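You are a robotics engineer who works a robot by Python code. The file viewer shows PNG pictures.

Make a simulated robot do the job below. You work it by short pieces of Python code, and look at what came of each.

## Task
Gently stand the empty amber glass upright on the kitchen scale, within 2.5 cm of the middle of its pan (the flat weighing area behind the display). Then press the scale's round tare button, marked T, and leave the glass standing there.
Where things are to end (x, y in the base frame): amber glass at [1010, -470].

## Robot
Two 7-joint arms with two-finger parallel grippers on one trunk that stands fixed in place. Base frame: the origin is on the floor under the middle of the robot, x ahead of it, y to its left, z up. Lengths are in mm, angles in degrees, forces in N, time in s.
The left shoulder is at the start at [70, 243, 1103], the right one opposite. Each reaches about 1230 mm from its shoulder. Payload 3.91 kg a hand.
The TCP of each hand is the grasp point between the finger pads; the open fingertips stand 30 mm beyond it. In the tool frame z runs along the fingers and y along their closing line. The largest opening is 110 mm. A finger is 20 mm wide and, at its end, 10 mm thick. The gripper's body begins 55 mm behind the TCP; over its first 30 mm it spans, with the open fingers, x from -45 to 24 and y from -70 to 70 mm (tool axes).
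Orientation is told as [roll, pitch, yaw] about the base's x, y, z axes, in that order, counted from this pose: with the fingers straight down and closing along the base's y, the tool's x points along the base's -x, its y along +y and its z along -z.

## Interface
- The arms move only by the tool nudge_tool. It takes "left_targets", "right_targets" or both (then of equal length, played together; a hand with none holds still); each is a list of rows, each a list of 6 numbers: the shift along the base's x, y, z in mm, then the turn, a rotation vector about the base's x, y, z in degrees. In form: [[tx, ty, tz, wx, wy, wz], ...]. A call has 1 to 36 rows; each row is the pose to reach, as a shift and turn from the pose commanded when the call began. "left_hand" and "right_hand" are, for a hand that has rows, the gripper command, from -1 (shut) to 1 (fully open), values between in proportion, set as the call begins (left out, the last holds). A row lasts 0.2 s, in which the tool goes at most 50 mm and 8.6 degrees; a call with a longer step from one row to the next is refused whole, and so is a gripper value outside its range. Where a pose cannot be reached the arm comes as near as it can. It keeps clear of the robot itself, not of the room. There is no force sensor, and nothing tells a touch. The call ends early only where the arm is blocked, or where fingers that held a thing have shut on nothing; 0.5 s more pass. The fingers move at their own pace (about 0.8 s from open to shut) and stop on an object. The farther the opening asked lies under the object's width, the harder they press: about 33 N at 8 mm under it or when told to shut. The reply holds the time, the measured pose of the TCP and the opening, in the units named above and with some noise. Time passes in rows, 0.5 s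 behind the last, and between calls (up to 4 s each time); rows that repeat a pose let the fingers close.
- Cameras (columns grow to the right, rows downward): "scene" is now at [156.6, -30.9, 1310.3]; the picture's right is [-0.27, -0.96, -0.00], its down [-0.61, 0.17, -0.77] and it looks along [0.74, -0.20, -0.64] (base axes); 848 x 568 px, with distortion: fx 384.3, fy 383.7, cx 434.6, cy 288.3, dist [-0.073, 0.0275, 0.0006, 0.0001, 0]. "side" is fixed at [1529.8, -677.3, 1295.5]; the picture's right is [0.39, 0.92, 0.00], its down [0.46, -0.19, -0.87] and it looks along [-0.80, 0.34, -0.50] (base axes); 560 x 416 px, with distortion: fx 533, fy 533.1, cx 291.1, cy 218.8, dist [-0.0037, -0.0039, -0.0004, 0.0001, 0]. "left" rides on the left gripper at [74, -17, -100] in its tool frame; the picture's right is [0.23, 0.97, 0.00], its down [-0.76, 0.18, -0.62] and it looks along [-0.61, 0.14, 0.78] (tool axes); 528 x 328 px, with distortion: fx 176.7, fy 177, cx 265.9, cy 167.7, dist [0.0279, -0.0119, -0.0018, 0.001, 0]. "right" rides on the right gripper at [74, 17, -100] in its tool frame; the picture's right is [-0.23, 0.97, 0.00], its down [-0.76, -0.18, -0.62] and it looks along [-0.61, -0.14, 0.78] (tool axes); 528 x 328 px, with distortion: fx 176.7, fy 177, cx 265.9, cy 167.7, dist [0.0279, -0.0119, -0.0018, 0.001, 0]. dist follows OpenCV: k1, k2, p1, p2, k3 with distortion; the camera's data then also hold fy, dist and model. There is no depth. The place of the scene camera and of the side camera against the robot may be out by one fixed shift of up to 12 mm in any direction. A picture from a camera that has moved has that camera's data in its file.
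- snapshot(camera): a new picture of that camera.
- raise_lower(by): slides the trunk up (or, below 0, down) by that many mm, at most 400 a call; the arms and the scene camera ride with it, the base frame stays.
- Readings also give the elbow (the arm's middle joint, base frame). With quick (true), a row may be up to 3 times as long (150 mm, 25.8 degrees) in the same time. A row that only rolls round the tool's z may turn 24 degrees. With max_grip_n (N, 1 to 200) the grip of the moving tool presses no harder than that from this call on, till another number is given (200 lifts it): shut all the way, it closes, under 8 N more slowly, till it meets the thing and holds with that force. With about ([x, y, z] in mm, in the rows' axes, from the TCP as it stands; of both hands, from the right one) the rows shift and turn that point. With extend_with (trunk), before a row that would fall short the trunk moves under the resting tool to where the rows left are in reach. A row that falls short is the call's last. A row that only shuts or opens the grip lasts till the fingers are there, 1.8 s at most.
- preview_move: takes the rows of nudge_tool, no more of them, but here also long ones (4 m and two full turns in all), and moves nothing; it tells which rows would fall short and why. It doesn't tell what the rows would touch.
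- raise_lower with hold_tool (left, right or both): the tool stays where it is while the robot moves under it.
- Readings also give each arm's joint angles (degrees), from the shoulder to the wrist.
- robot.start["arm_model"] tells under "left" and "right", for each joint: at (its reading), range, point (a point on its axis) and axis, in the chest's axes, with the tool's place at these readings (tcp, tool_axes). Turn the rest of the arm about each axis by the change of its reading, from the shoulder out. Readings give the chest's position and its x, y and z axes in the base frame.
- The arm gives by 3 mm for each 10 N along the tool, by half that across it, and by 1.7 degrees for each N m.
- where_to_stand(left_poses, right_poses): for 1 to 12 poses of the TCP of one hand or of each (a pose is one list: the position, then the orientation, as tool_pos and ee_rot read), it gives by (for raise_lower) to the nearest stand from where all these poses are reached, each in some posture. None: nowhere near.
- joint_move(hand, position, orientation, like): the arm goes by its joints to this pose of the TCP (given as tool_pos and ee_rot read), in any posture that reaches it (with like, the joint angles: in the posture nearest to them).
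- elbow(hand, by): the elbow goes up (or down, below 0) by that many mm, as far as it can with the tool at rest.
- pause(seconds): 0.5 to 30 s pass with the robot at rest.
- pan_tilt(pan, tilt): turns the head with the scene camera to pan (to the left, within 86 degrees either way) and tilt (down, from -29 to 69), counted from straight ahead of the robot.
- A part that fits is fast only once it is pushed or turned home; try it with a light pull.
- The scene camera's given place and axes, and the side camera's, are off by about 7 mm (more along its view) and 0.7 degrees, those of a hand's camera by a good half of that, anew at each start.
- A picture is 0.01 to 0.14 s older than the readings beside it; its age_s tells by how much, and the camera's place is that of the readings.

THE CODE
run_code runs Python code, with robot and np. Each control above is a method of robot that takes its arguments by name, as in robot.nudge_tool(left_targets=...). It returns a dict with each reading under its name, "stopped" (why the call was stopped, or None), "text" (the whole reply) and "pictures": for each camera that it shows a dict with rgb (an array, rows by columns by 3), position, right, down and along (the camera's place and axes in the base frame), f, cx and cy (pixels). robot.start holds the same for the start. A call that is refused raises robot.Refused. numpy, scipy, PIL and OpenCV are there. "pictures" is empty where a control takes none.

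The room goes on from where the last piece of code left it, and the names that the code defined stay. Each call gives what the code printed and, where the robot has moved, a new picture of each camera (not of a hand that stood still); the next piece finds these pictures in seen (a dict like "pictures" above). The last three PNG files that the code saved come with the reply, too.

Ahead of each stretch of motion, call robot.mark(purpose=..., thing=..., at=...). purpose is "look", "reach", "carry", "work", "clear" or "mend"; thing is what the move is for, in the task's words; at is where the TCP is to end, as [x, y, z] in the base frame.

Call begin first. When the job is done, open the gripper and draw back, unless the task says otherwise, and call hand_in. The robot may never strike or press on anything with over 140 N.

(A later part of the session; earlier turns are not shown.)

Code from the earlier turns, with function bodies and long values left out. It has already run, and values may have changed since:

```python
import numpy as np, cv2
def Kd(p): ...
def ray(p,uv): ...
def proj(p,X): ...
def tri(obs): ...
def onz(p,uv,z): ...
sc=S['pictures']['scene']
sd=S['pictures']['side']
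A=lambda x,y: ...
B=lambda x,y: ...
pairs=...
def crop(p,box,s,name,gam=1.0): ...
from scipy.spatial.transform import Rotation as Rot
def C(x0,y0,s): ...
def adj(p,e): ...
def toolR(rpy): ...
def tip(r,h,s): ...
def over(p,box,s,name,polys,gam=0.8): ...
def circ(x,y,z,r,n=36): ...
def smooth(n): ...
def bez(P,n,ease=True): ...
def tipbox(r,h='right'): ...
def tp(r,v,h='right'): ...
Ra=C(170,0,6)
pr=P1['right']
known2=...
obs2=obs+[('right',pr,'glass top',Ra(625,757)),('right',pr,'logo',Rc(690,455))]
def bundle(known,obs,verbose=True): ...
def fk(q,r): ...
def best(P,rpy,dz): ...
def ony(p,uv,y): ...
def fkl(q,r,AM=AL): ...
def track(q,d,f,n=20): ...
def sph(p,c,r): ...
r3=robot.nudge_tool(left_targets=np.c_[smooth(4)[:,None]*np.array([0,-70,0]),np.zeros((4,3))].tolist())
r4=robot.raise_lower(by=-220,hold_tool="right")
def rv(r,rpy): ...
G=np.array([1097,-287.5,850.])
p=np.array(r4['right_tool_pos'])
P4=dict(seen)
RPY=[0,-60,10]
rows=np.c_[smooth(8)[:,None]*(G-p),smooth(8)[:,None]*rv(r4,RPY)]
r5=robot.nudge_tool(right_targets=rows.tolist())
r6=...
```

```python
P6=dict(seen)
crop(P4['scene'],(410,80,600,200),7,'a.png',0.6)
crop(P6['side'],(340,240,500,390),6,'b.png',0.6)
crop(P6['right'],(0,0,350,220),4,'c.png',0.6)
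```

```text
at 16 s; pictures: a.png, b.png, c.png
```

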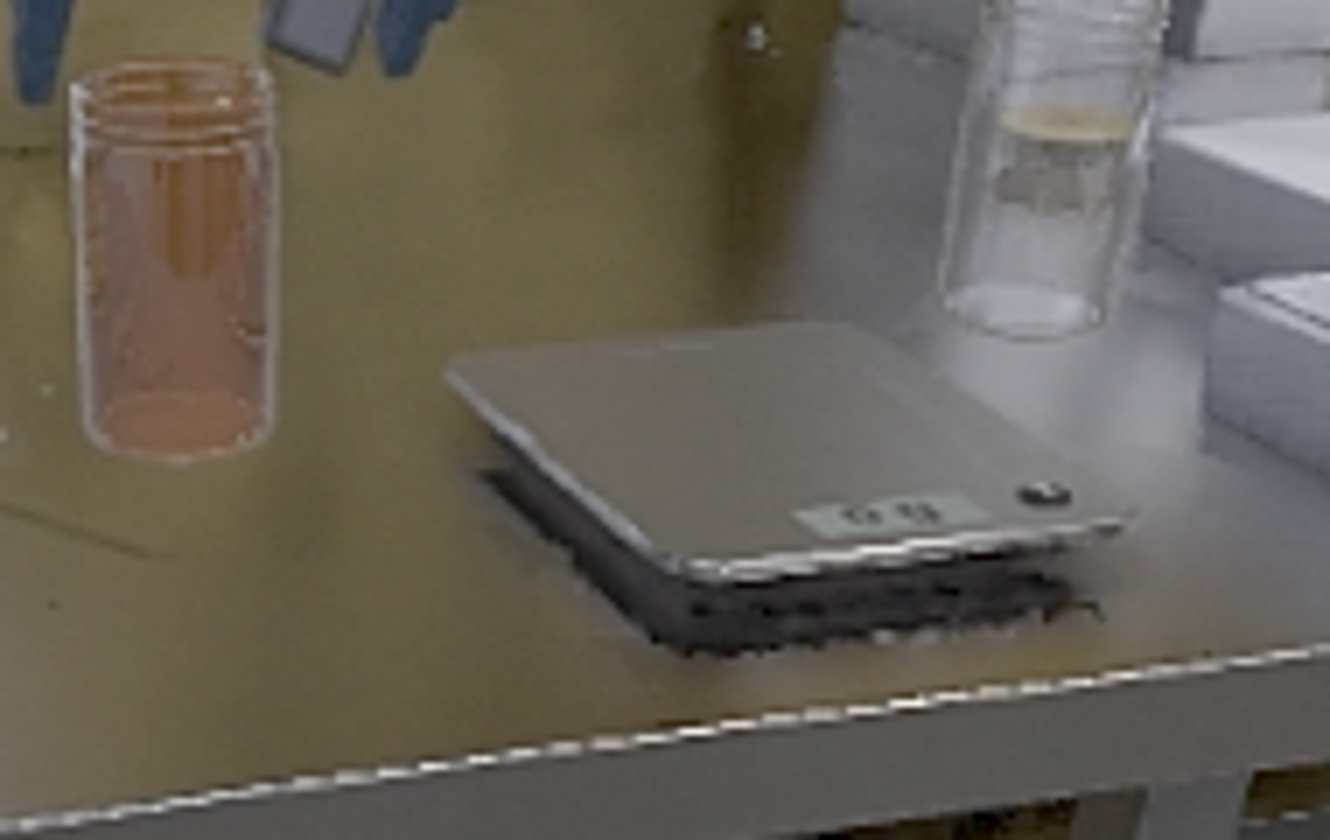

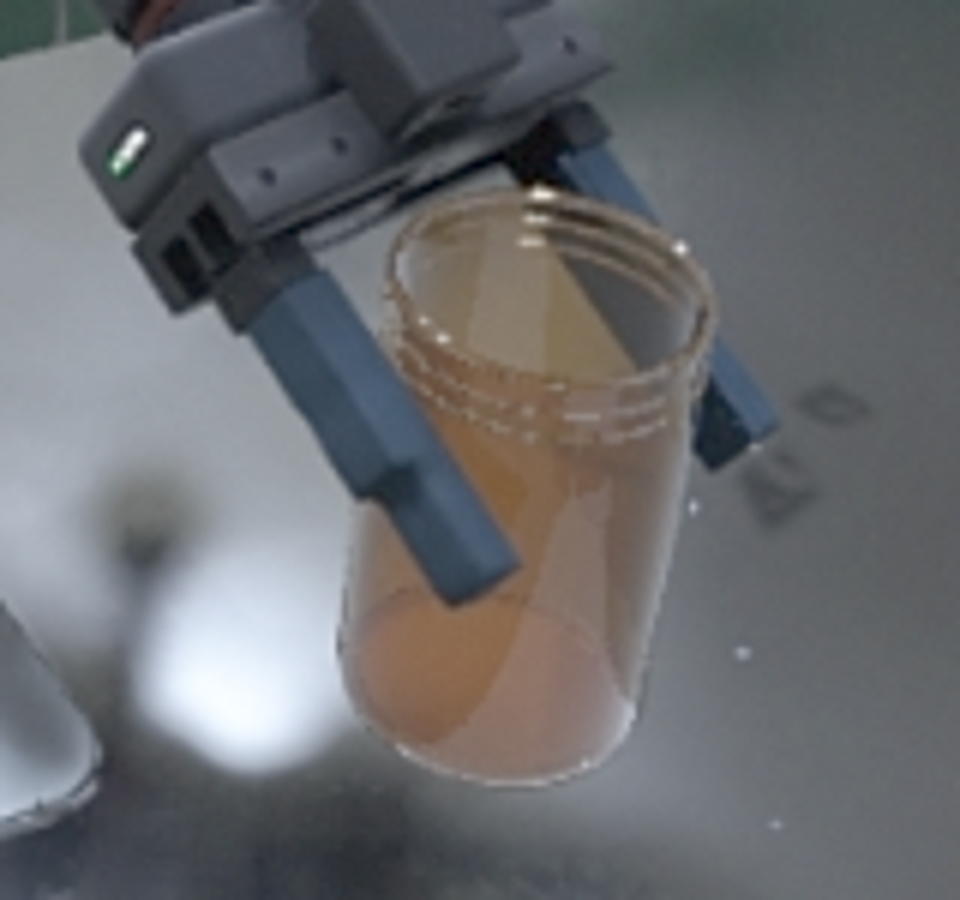

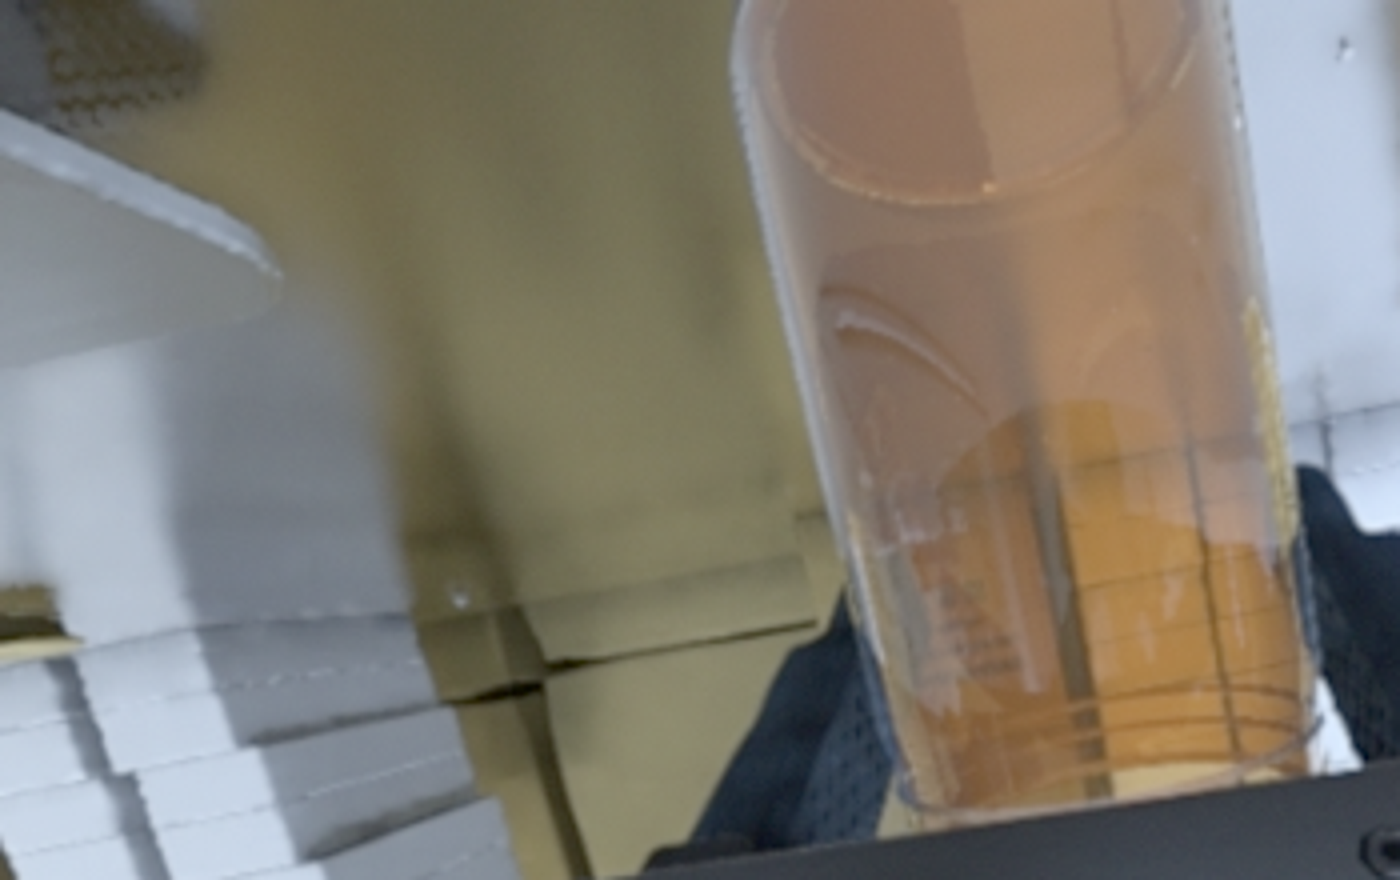

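```python
A4=C(410,80,7);B6=C(340,240,6);C6=C(0,0,4)
s4=P4['scene']
obs3=obs2+[('side',P6['side'],'speck',B6(742,653)),('right',pr,'speck',Ra(843,172)),('right',P6['right'],'speck',C6(1345,48)),
('scene',s4,'button',A4(1044,493)),('scene',s4,'disp BL',A4(791,512)),('scene',s4,'disp FL',A4(826,539)),('scene',s4,'disp BR',A4(956,494)),('scene',s4,'disp FR',A4(994,520)),('scene',s4,'logo',A4(662,349)),('scene',s4,'glass top',A4(173,87))]
known3=known2+[('side',P6['side'],tp(r6,[0,-39.7,30]),B6(478,577)),('side',P6['side'],tp(r6,[0,39.7,30]),B6(738,443))]
E,X=bundle(known3,obs3)
# table edge near the scale
def plane(p,a,b):
    o,v=ray(p,a);_,w=ray(p,b);n=np.cross(v,w);n/=np.linalg.norm(n);return n,n@o
pl=[plane(adj(s4,E['scene']),A4(400,772),A4(1200,666)),plane(adj(sc,E['scene']),A(400,673),A(800,598)),plane(adj(sd,E['side']),B(10,172),B(450,63))]
for y in (-400,-470):
    M=np.array([[n[0],n[2]] for n,d in pl]);b=np.array([d-n[1]*y for n,d in pl]);print(y,np.linalg.lstsq(M,b,rcond=None)[:2])
gx,gy,gz=X['glass top']
g=[circ(gx,gy,758,30),circ(gx,gy,763,35)]
over(adj(s4,E['scene']),(410,110,465,155),16,'a.png',g)
over(adj(pr,E['right']),(210,0,310,80),10,'b.png',g)
over(adj(sd,E['side']),(385,325,460,380),12,'c.png',g)
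```

```text
[[-2.29  4.69 -4.51 -0.23 -0.29  1.01]
 [ 8.54 -3.43 -1.34 -0.05  0.17  0.38]
 [-0.32  0.72 -0.63 -0.09 -0.13 -0.05]
 [-3.65  0.79 10.94 -0.   -0.46 -0.24]]
button [ 905.7 -525.1  777.5] [1.5 1.2 1.1]
disp BL [ 917.  -440.5  776.7] [1.5 1.1 1.1]
disp BR [ 917.9 -500.2  777. ] [1.5 1.2 1.1]
disp FL [ 892.  -440.5  775.9] [1.5 1.1 1.1]
disp FR [ 891.8 -499.4  776.2] [1.5 1.2 1.1]
glass bot [1097.2 -287.4  762.5] [1.7 1.5 1.8]
glass top [1096.5 -287.3  876.6] [1.2 0.7 0.7]
logo [1081.7 -469.4  777. ] [1.2 1.1 1.1]
speck [1112.3 -226.2  761.6] [1.  0.8 0.8]
[[0.9, -0.5], [-0.4, -0.2], [-0.0, 0.2], [-0.3, 0.3], [1.3, -0.2], [-1.0, -0.7], [-0.1, 0.7], [0.5, 0.2], [-0.1, -0.5], [1.1, 0.8], [-0.4, -1.0], [-0.7, 0.6], [-0.2, -0.6], [-0.6, -0.5], [0.8, 0.4], [0.3, -0.1], [0.2, 0.2], [0.3, 0.2], [0.1, 0.4], [-0.6, -0.4], [0.2, 0.2], [-0.4, -0.3], [-0.3, 0.3], [0.1, 0.2], [-0.2, -0.0], [0.2, 0.3], [-0.1, -0.3], [0.4, 0.2], [-0.4, 0.7], [-0.4, 0.2], [0.1, 0.0], [0.0, -0.0], [-0.5, 0.0], [0.4, 0.5], [0.4, 0.8], [-0.4, -0.3], [-0.0, -0.9], [0.2, 0.4], [-0.3, -0.2], [0.0, 0.1], [-0.3, -0.1], [0.2, 0.1], [-0.2, 0.1], [-0.1, -0.4], [-0.1, 0.3], [-0.0, -0.9], [-0.1, 0.1], [0.2, -0.4], [-0.1, -0.1]]
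-400 (array([813.41041145, 756.03243872]), array([0.00073673]))
-470 (array([813.21742806, 755.99836892]), array([0.01831113]))
at 16 s; pictures: a.png, b.png, c.png
```

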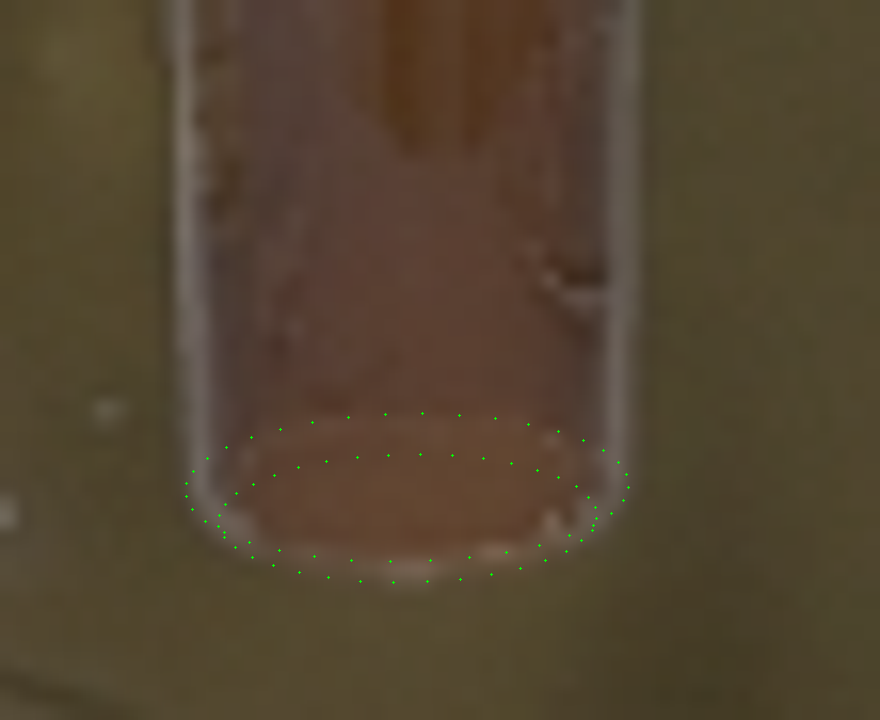

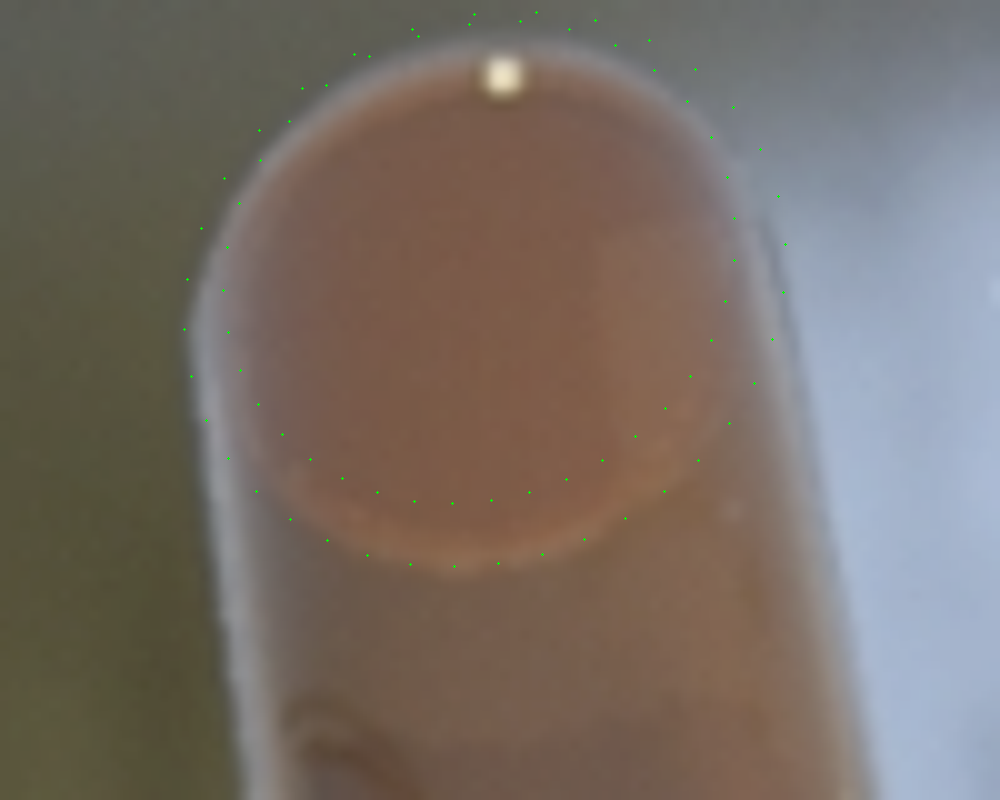

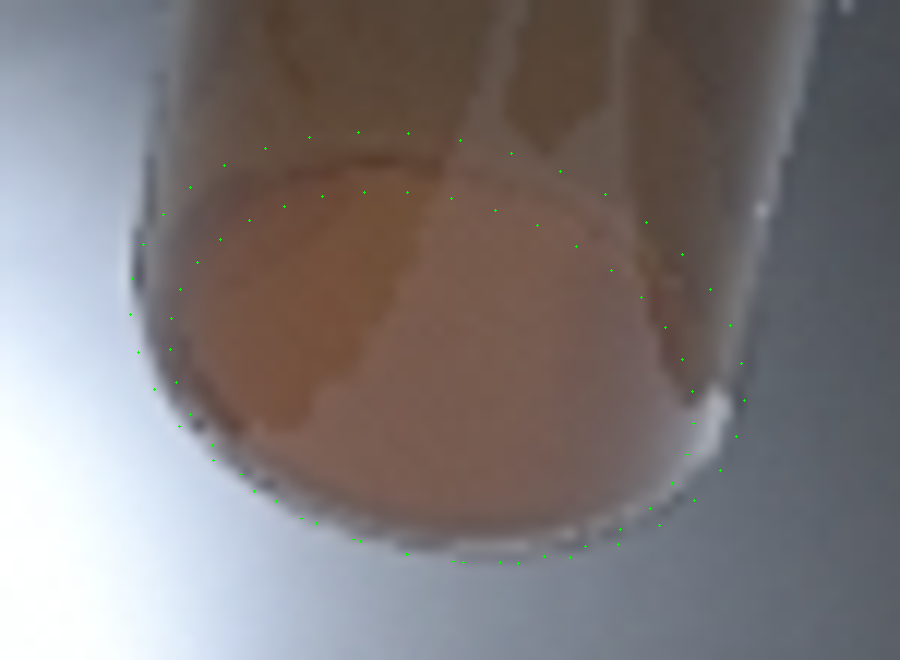

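```python
def bezs(P,s):
    from math import comb
    P=np.array(P,float);k=len(P)-1
    tt=np.linspace(0,1,600);Q=sum(comb(k,i)*((1-tt)**(k-i)*tt**i)[:,None]*P[i] for i in range(k+1))
    L=np.r_[0,np.cumsum(np.linalg.norm(np.diff(Q,axis=0),axis=1))];s=np.array(s,float);s=np.cumsum(s)/s.sum()*L[-1]
    return np.stack([np.interp(s,L,Q[:,j]) for j in range(3)],1)
p=np.array(r6['right_tool_pos']);T=np.array([1010,-470,867.])
path=bezs([p,p+[0,0,70],(p+T)/2+[0,0,70],T+[0,0,55],T+[0,0,30],T],[4,10,17,23,27,29,29,28,25,21,17,13,9,6,4,3,2,1.5,1])
print(path.round(1))
rows=np.c_[path-p,np.zeros((len(path),3))]
pv=robot.preview_move(right_targets=rows.tolist())['text'];print(pv)
if pv.startswith('every'):
    robot.mark(purpose="carry",thing="amber glass",at=T.tolist())
    r7=robot.nudge_tool(right_targets=rows.tolist());print(r7['text'])
    crop(r7['pictures']['side'],(190,230,370,416),5,'a.png',0.8)
```

```text
[[1096.6 -287.1  852.6]
 [1096.  -288.5  862.2]
 [1093.1 -294.7  877.1]
 [1086.3 -309.   892.7]
 [1076.3 -330.1  904.4]
 [1064.6 -354.7  911.8]
 [1052.7 -379.9  915.2]
 [1041.  -404.5  915.5]
 [1030.7 -426.3  913. ]
 [1022.2 -444.2  908.1]
 [1015.9 -457.5  900.8]
 [1012.1 -465.5  891.8]
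 [1010.6 -468.6  883.9]
 [1010.2 -469.6  878.2]
 [1010.1 -469.9  874.3]
 [1010.  -470.   871.4]
 [1010.  -470.   869.4]
 [1010.  -470.   868. ]
 [1010.  -470.   867. ]]
every row is in reach
t: 20.6
left_tool_pos: [639.3, -40.4, 811.1]
left_ee_rot: [0.1, 0.1, 0.0]
left_finger_gap: 110.0
left_joint angles: [92.9, 26.4, -79.2, 112.8, 96.7, -100.1, 87.2]
left_elbow: [570.5, 447.6, 914.6]
right_tool_pos: [1011.4, -469.5, 866.9]
right_ee_rot: [0.0, -60.3, 10.2]
right_finger_gap: 69.4
right_joint angles: [-54.4, 128.0, 45.3, 85.4, 79.8, -20.3, 37.1]
right_elbow: [370.6, -654.2, 1064.7]
right joints allow a turn about the tool's z of: [140.0, -360.0]
trunk travel left (down, up): [-328.0, 612.0]
chest position: [8.4, -2.8, 883.1]
chest axes: [[0.9999, 0.0, -0.0103], [0.0, 1.0, 0.0028], [0.0103, -0.0028, 0.9999]]
head pan, tilt: [-15.4, 39.1]
Traceback (most recent call last):
  File "code19", line 16, in <module>
    crop(r7['pictures']['side'],(190,230,370,416),5,'a.png',0.8)
         ~~~~~~~~~~~~~~^^^^^^^^
KeyError: 'side'
at 21 s; pictures: scene, right, side
```

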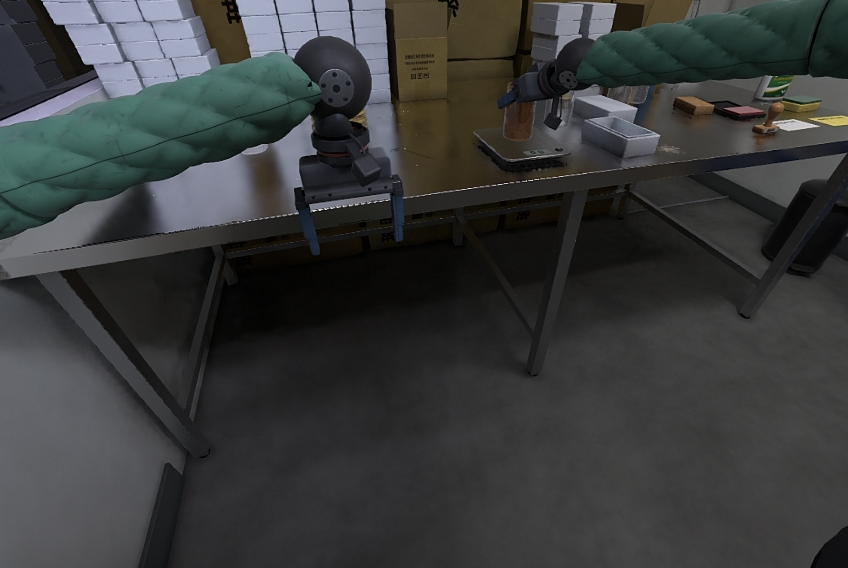

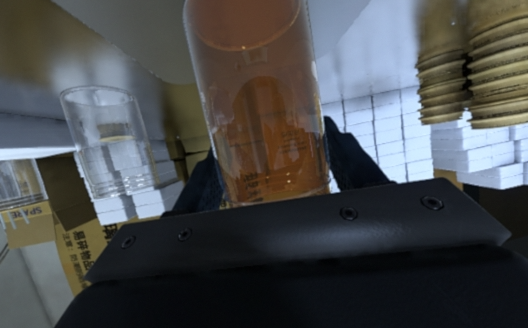

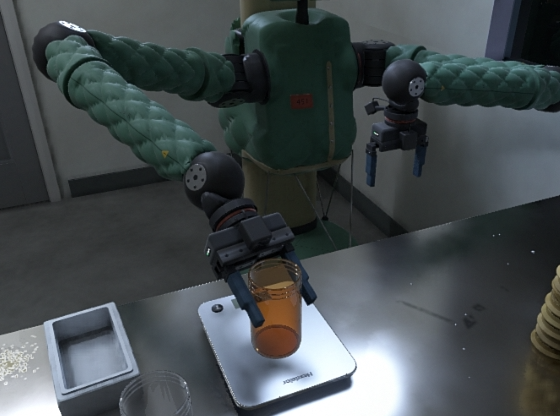

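```python
P7=dict(seen)
def avg(cam,n=6):
    ps=[robot.snapshot(camera=cam)['pictures'][cam] for _ in range(n)]
    q=dict(ps[-1]);q['rgb']=np.mean([x['rgb'] for x in ps],0).astype(np.uint8);return q
crop(P7['scene'],(470,100,580,175),10,'a.png',0.6)
crop(P7['side'],(190,230,370,416),5,'b.png',0.8)
crop(P7['right'],(0,0,350,220),4,'c.png',0.6)
```

```text
at 21 s; pictures: a.png, b.png, c.png
```

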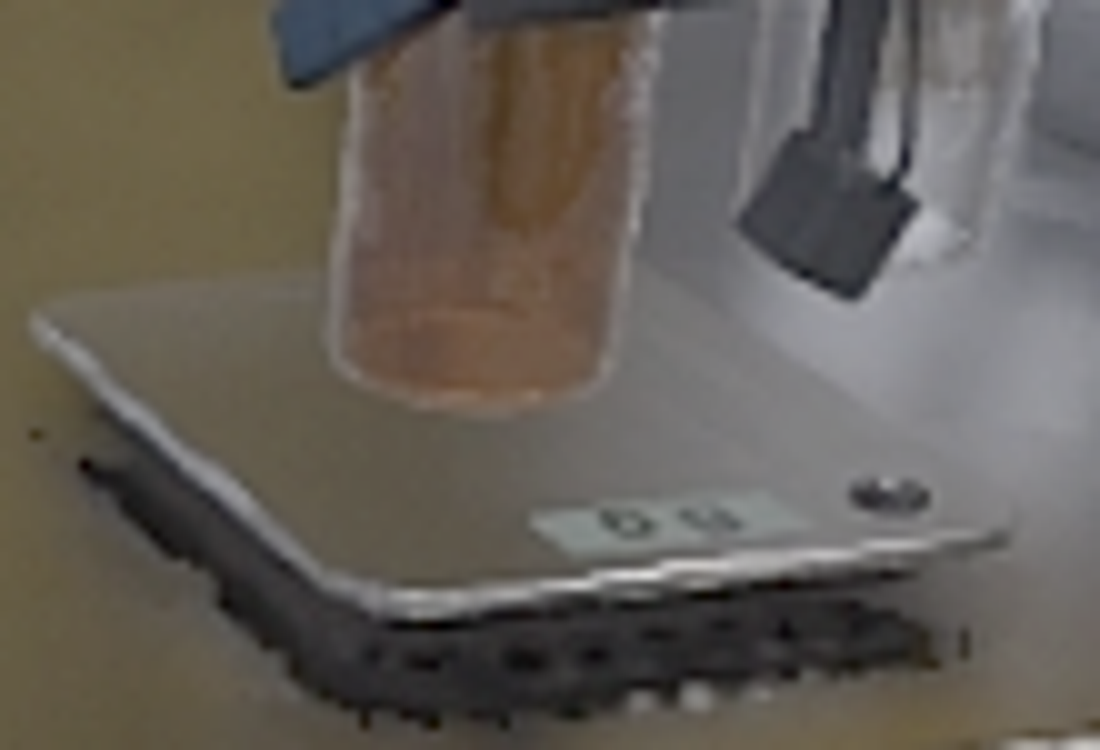

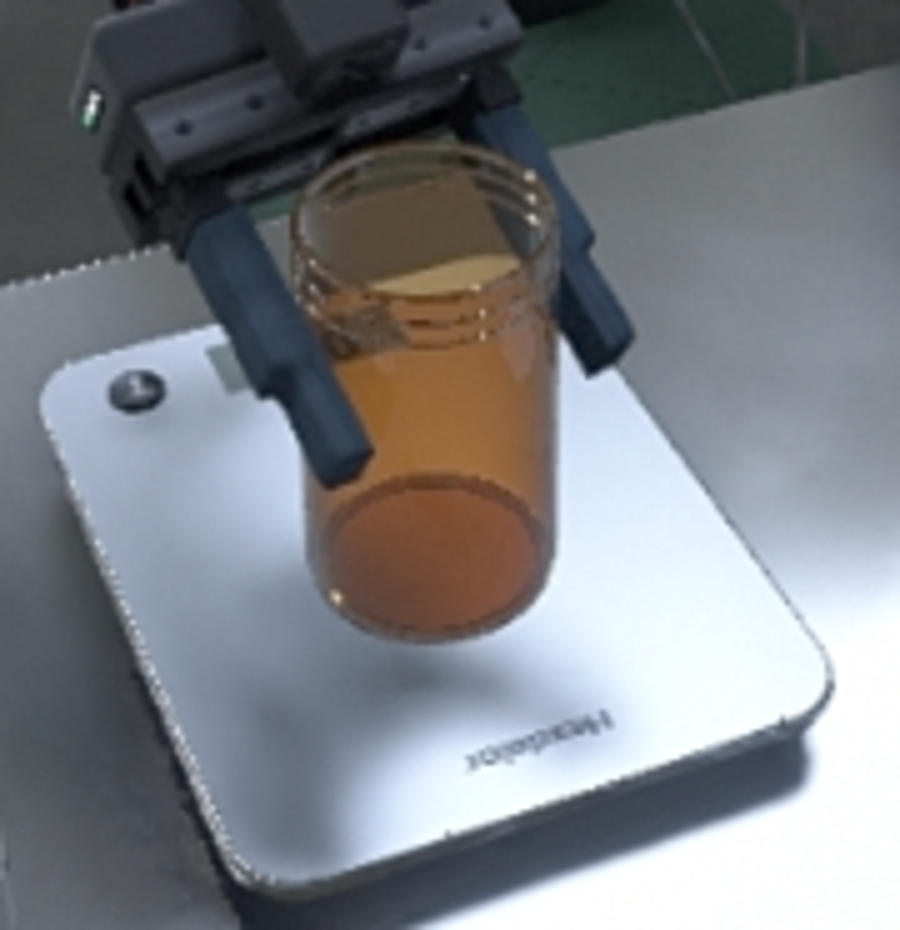

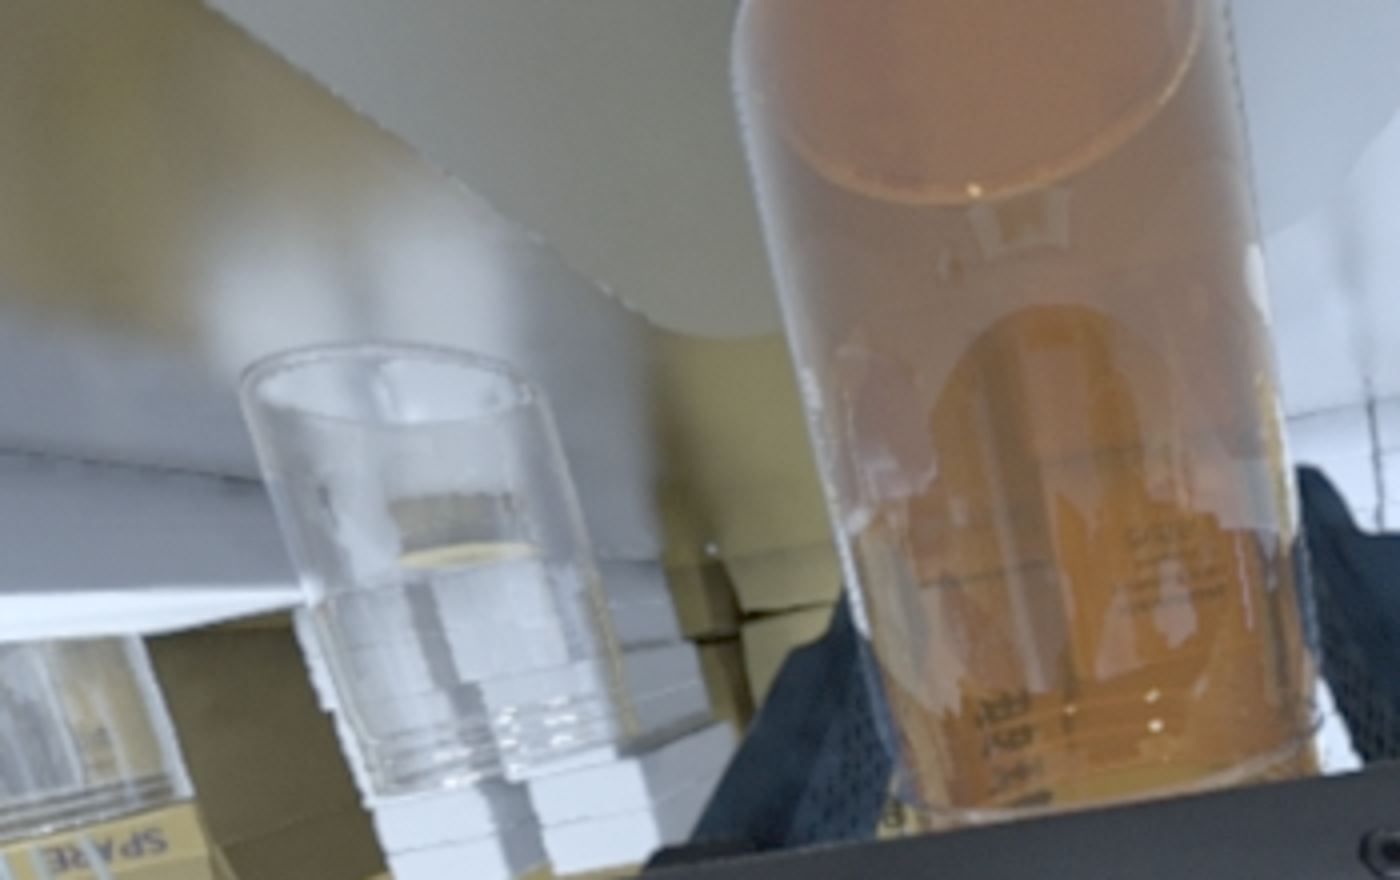

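```python
robot.mark(purpose="carry",thing="amber glass",at=[1011,-469.5,864.4])
r8=robot.nudge_tool(right_targets=[[0,0,-1.3,0,0,0],[0,0,-2.5,0,0,0]]);print(r8['right_tool_pos'],r8['right_ee_rot'],r8['stopped'])
def snap(c): return robot.snapshot(camera=c)['pictures'][c]
crop(snap('scene'),(470,100,580,175),10,'a.png',0.6)
crop(snap('right'),(0,0,350,220),4,'c.png',0.6)
```

```text
[1011.1, -469.1, 866.6] [-0.3, -60.4, 10.4] None
at 21 s; pictures: scene, side, a.png, c.png
```

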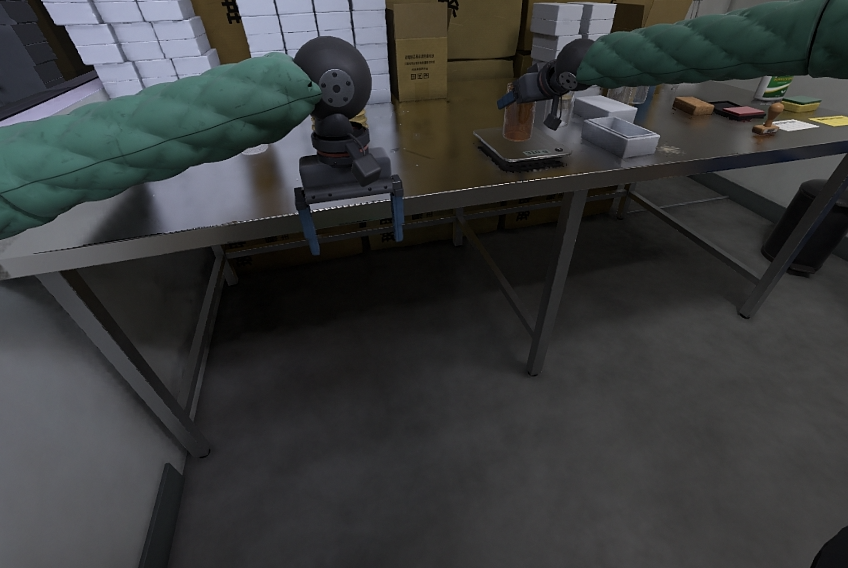

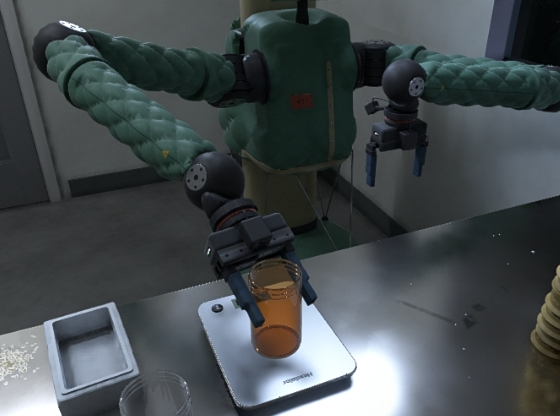

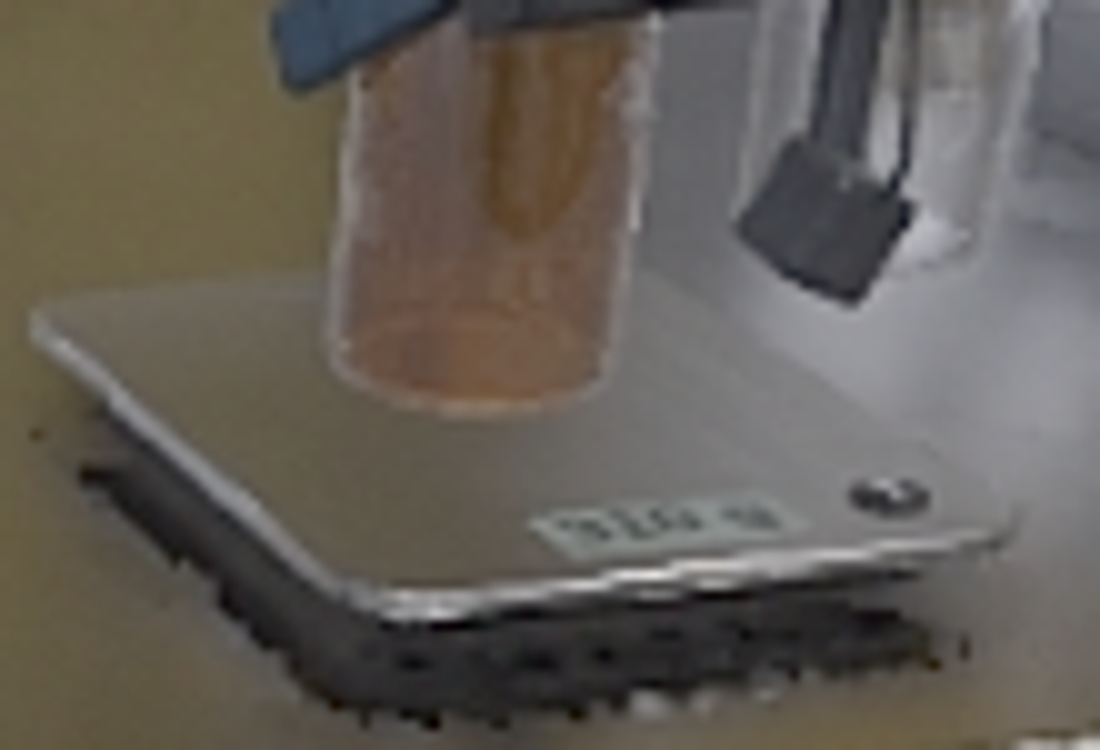

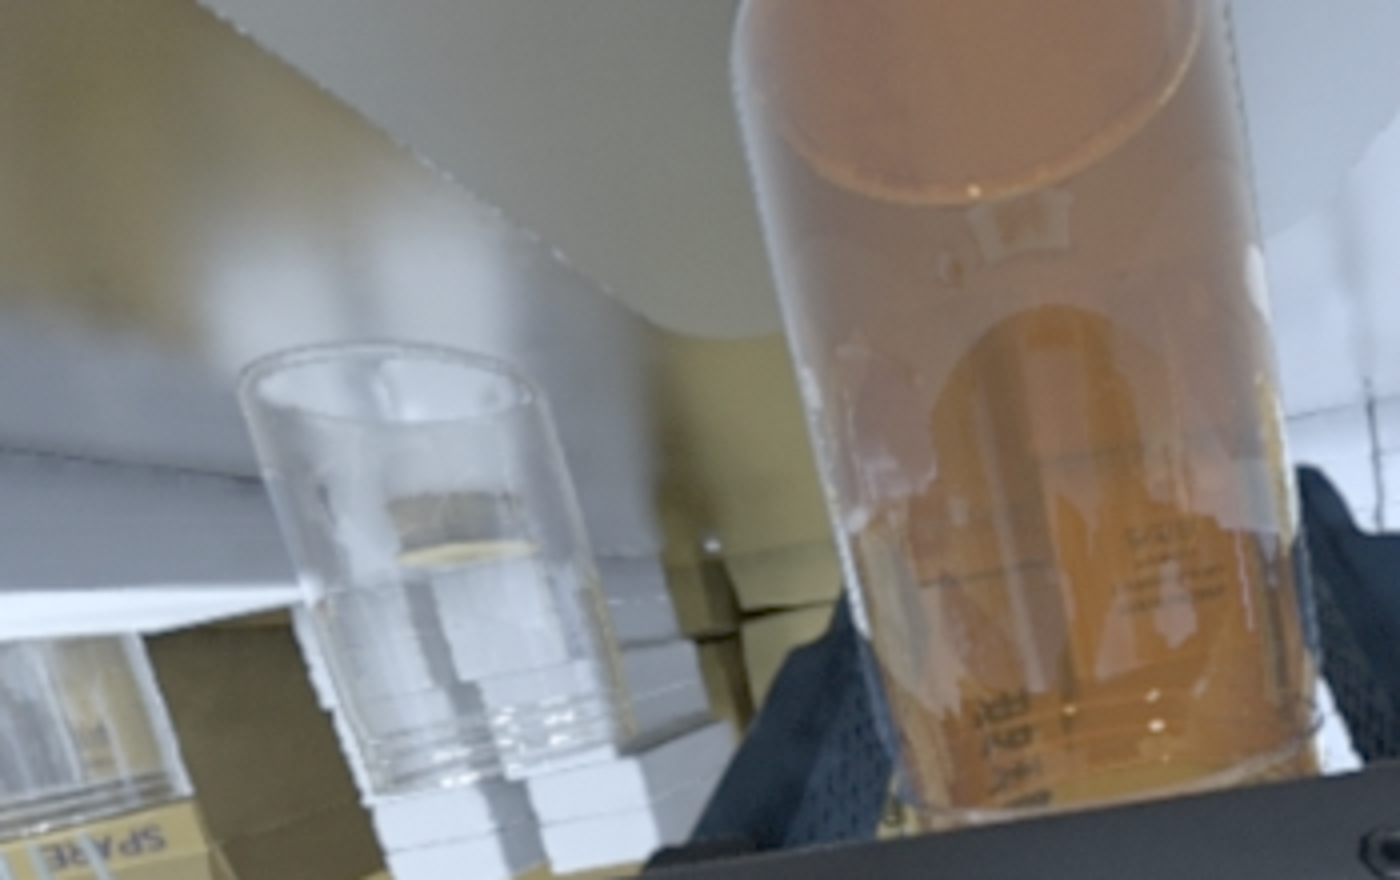

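```python
p=np.array([1011.2,-469.5,864.5])
back=np.array([925,-485,888.]);H=np.array([905.5,-525,824.])
w=rv(r7,[0,0,10])
ra=np.c_[smooth(6)[:,None]*(back-p),(smooth(6)**1.5)[:,None]*w*0.25]
pb=bez([back,[905,-520,880],H],9)
rb=np.c_[pb-p,(0.25+0.75*smooth(9))[:,None]*w]
pv=robot.preview_move(right_targets=ra.tolist()+rb.tolist()+[np.r_[H-p+[0,0,-20],w].tolist()])['text'];print(pv)
if pv.startswith('every'):
    robot.mark(purpose="clear",thing="amber glass",at=back.tolist())
    r9=robot.nudge_tool(right_targets=[[0]*6],right_hand=0.8);print(r9['right_finger_gap'],r9['right_tool_pos'])
    assert r9['right_finger_gap']>90
    r10=robot.nudge_tool(right_targets=ra.tolist());print(r10['right_tool_pos'],r10['right_ee_rot'])
    p=np.array(r10['right_tool_pos']);assert np.linalg.norm(p-back)<6
    rb=np.c_[bez([p,[905,-520,880],H],9)-p,smooth(9)[:,None]*rv(r10,[0,0,10])]
    robot.mark(purpose="reach",thing="tare button",at=H.tolist())
    r11=robot.nudge_tool(right_targets=rb.tolist(),right_hand=-1);print(r11['text'])
```

```text
every row is in reach
99.5 [1011.2, -470.7, 864.1]
[924.8, -487.5, 887.1] [0.0, -45.3, 10.1]
t: 25.9
left_tool_pos: [639.2, -40.3, 811.3]
left_ee_rot: [0.1, 0.1, 0.0]
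left_finger_gap: 110.0
left_joint angles: [93.0, 26.4, -79.1, 112.8, 96.8, -100.1, 87.3]
left_elbow: [571.6, 448.0, 915.7]
right_tool_pos: [903.6, -521.0, 825.5]
right_ee_rot: [0.1, 0.3, 9.8]
right_finger_gap: 49.6
right_joint angles: [-53.6, 134.7, 42.2, 72.9, 119.7, -79.6, 4.4]
right_elbow: [406.1, -606.9, 1094.9]
right joints allow a turn about the tool's z of: [170.0, -180.0]
trunk travel left (down, up): [-328.0, 612.0]
chest position: [8.8, -1.7, 882.5]
chest axes: [[0.9999, 0.0, -0.0103], [0.0, 1.0, 0.0026], [0.0103, -0.0026, 0.9999]]
head pan, tilt: [-15.4, 39.1]
at 26 s; pictures: scene, right, side
```

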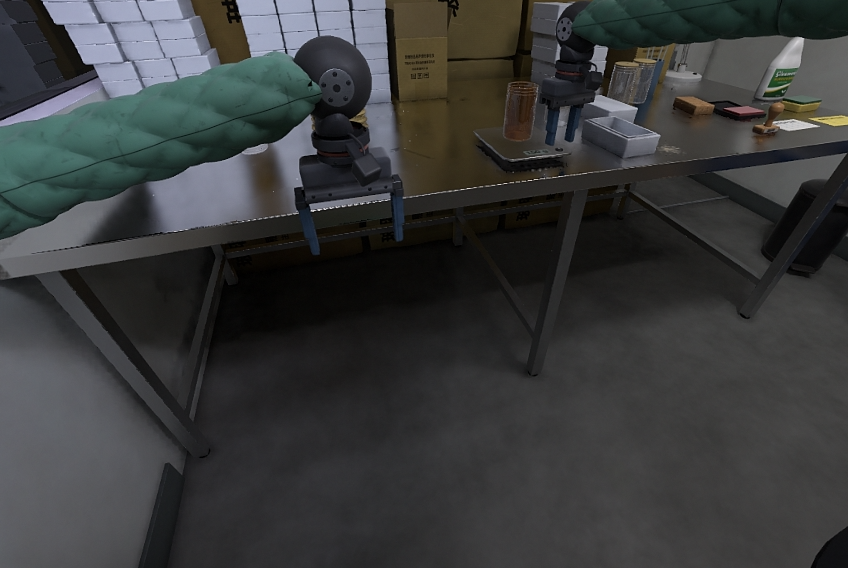

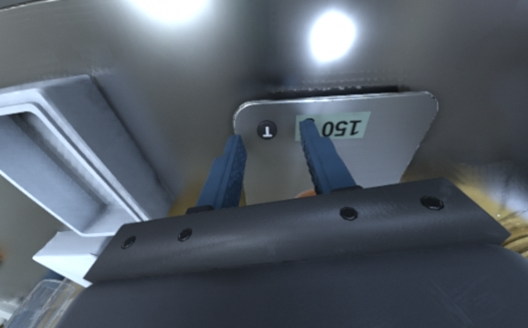

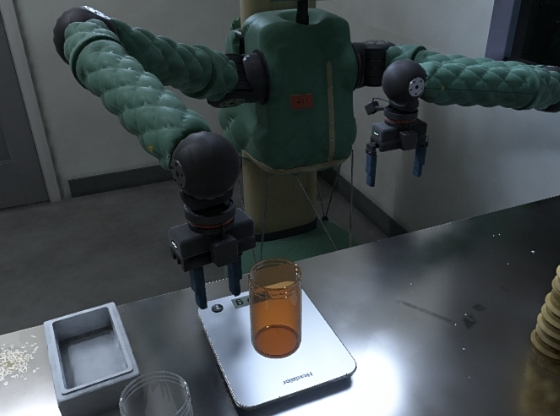

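```python
s=robot.snapshot(camera='right');print(s['text'])
P11=dict(seen);pp=adj(P11['right'],E['right'])
over(pp,(215,80,385,170),7,'a.png',[circ(905.7,-525.1,778,9,20),tipbox(r11)])
print(onz(pp,(267,129.5),779), tri([(pp,(267,129.5)),(adj(sd,E['side']),pairs['button'][1])]))
crop(s['pictures']['right'],(150,60,450,230),3,'b.png')
```

```text
taken
[ 904.5 -525.7  779. ] (array([ 905.3, -525.5,  777.5]), [np.float64(0.2), np.float64(0.2)])
at 28 s; pictures: a.png, b.png
```

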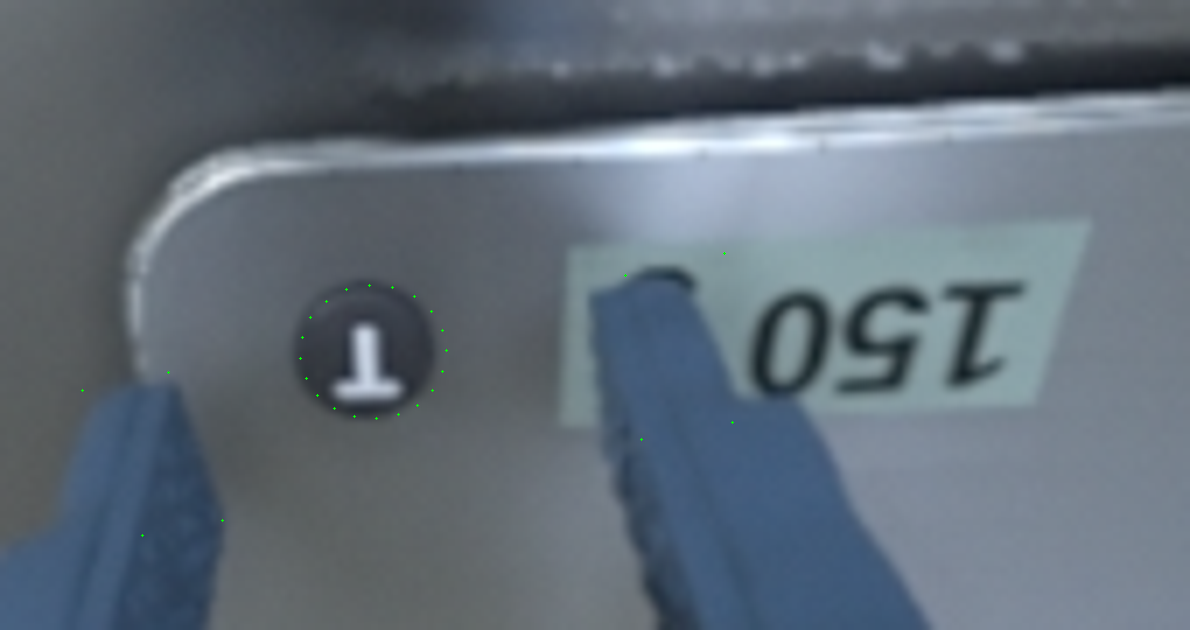

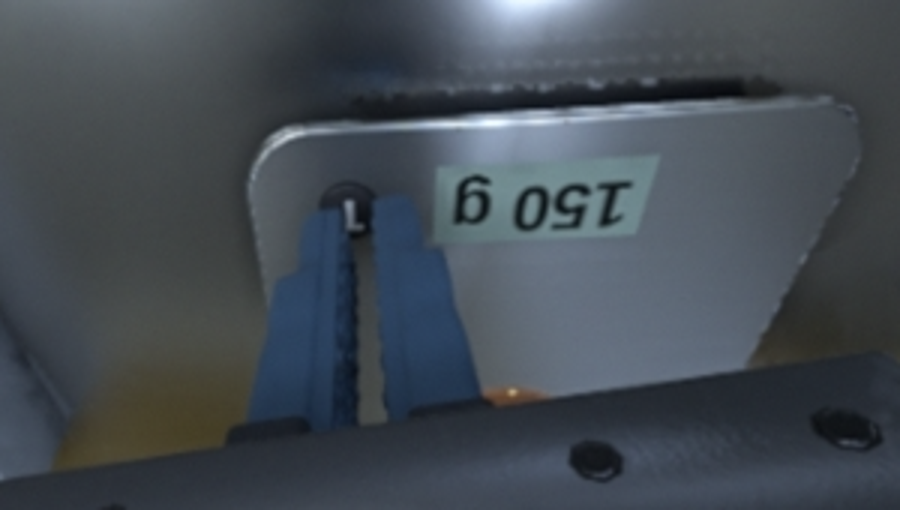

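```python
robot.mark(purpose="work",thing="tare button",at=[905,-525.5,805])
rows=[[0.3,-1.2,-3,0,0,0],[0.6,-2.7,-7.5,0,0,0],[0.8,-3.6,-11.5,0,0,0],[0.8,-3.8,-14.5,0,0,0],[0.8,-3.8,-17,0,0,0],[0.8,-3.8,-19,0,0,0],[0.8,-3.8,-20.5,0,0,0]]
r12=robot.nudge_tool(right_targets=rows);print(r12['t'],r12['right_tool_pos'],r12['right_ee_rot'],r12['right_finger_gap'],r12['stopped'])
a=snap('right')
r13=robot.nudge_tool(right_targets=[[0,0,z,0,0,0] for z in (6,18,26)]);print(r13['t'],r13['right_tool_pos'])
crop(a,(150,60,450,230),3,'a.png')
```

```text
29.4 [905.8, -526.4, 808.7] [0.0, 0.0, 10.1] 0.1 None
30.5 [905.9, -524.7, 828.9]
at 30 s; pictures: scene, right, side, a.png
```

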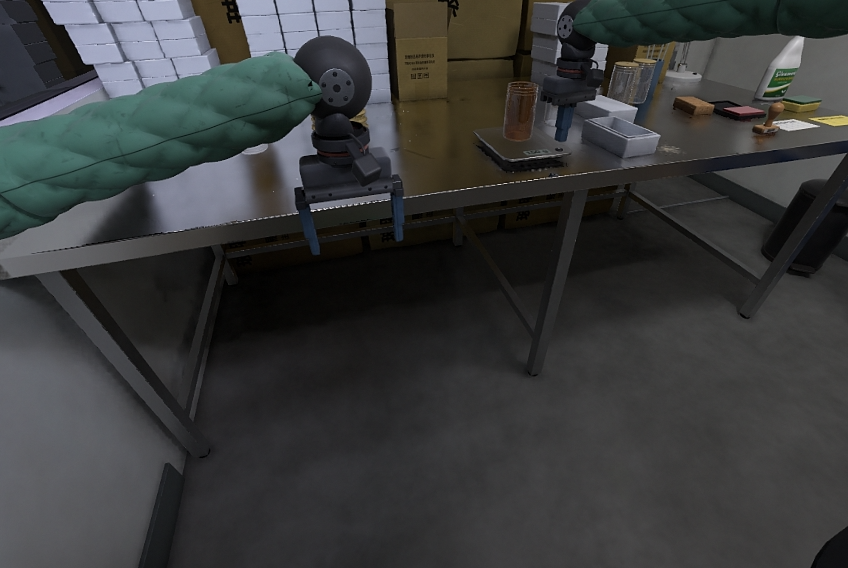

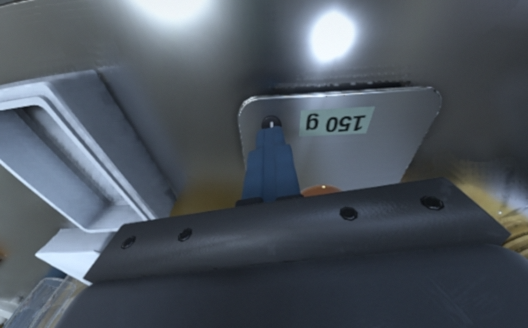

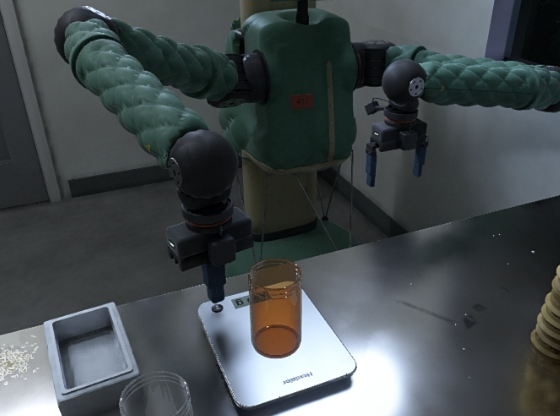

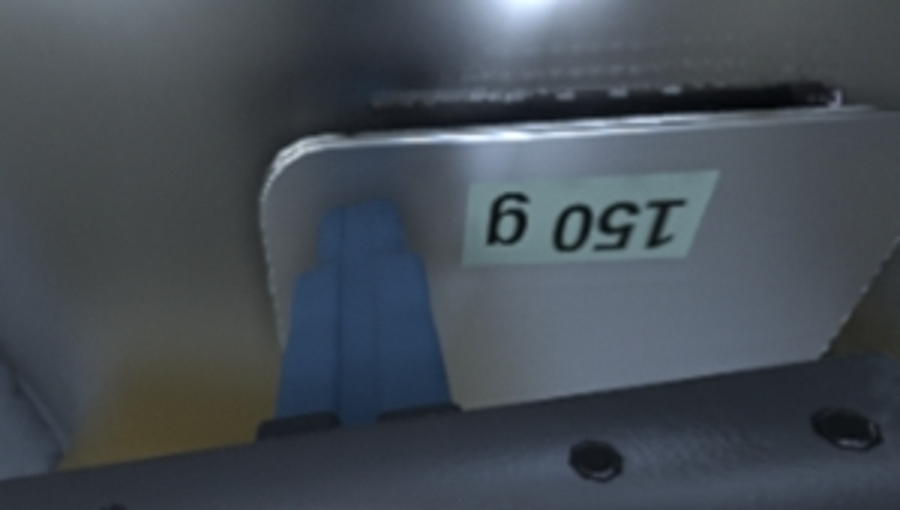

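```python
P13=dict(seen)
b=snap('right')
crop(a,(225,85,405,160),7,'a.png',0.7)
crop(b,(225,85,405,160),7,'b.png',0.7)
crop(snap('side'),(190,270,260,330),14,'c.png',0.7)
print(a['position'],b['position'],P13['right']['position'],P11['right']['position'])
```

```text
[ 829.9 -522.6  908.8] [ 830.7 -521.1  928.9] [ 830.7 -521.1  928.9] [ 828.1 -517.4  925.9]
at 30 s; pictures: a.png, b.png, c.png
```

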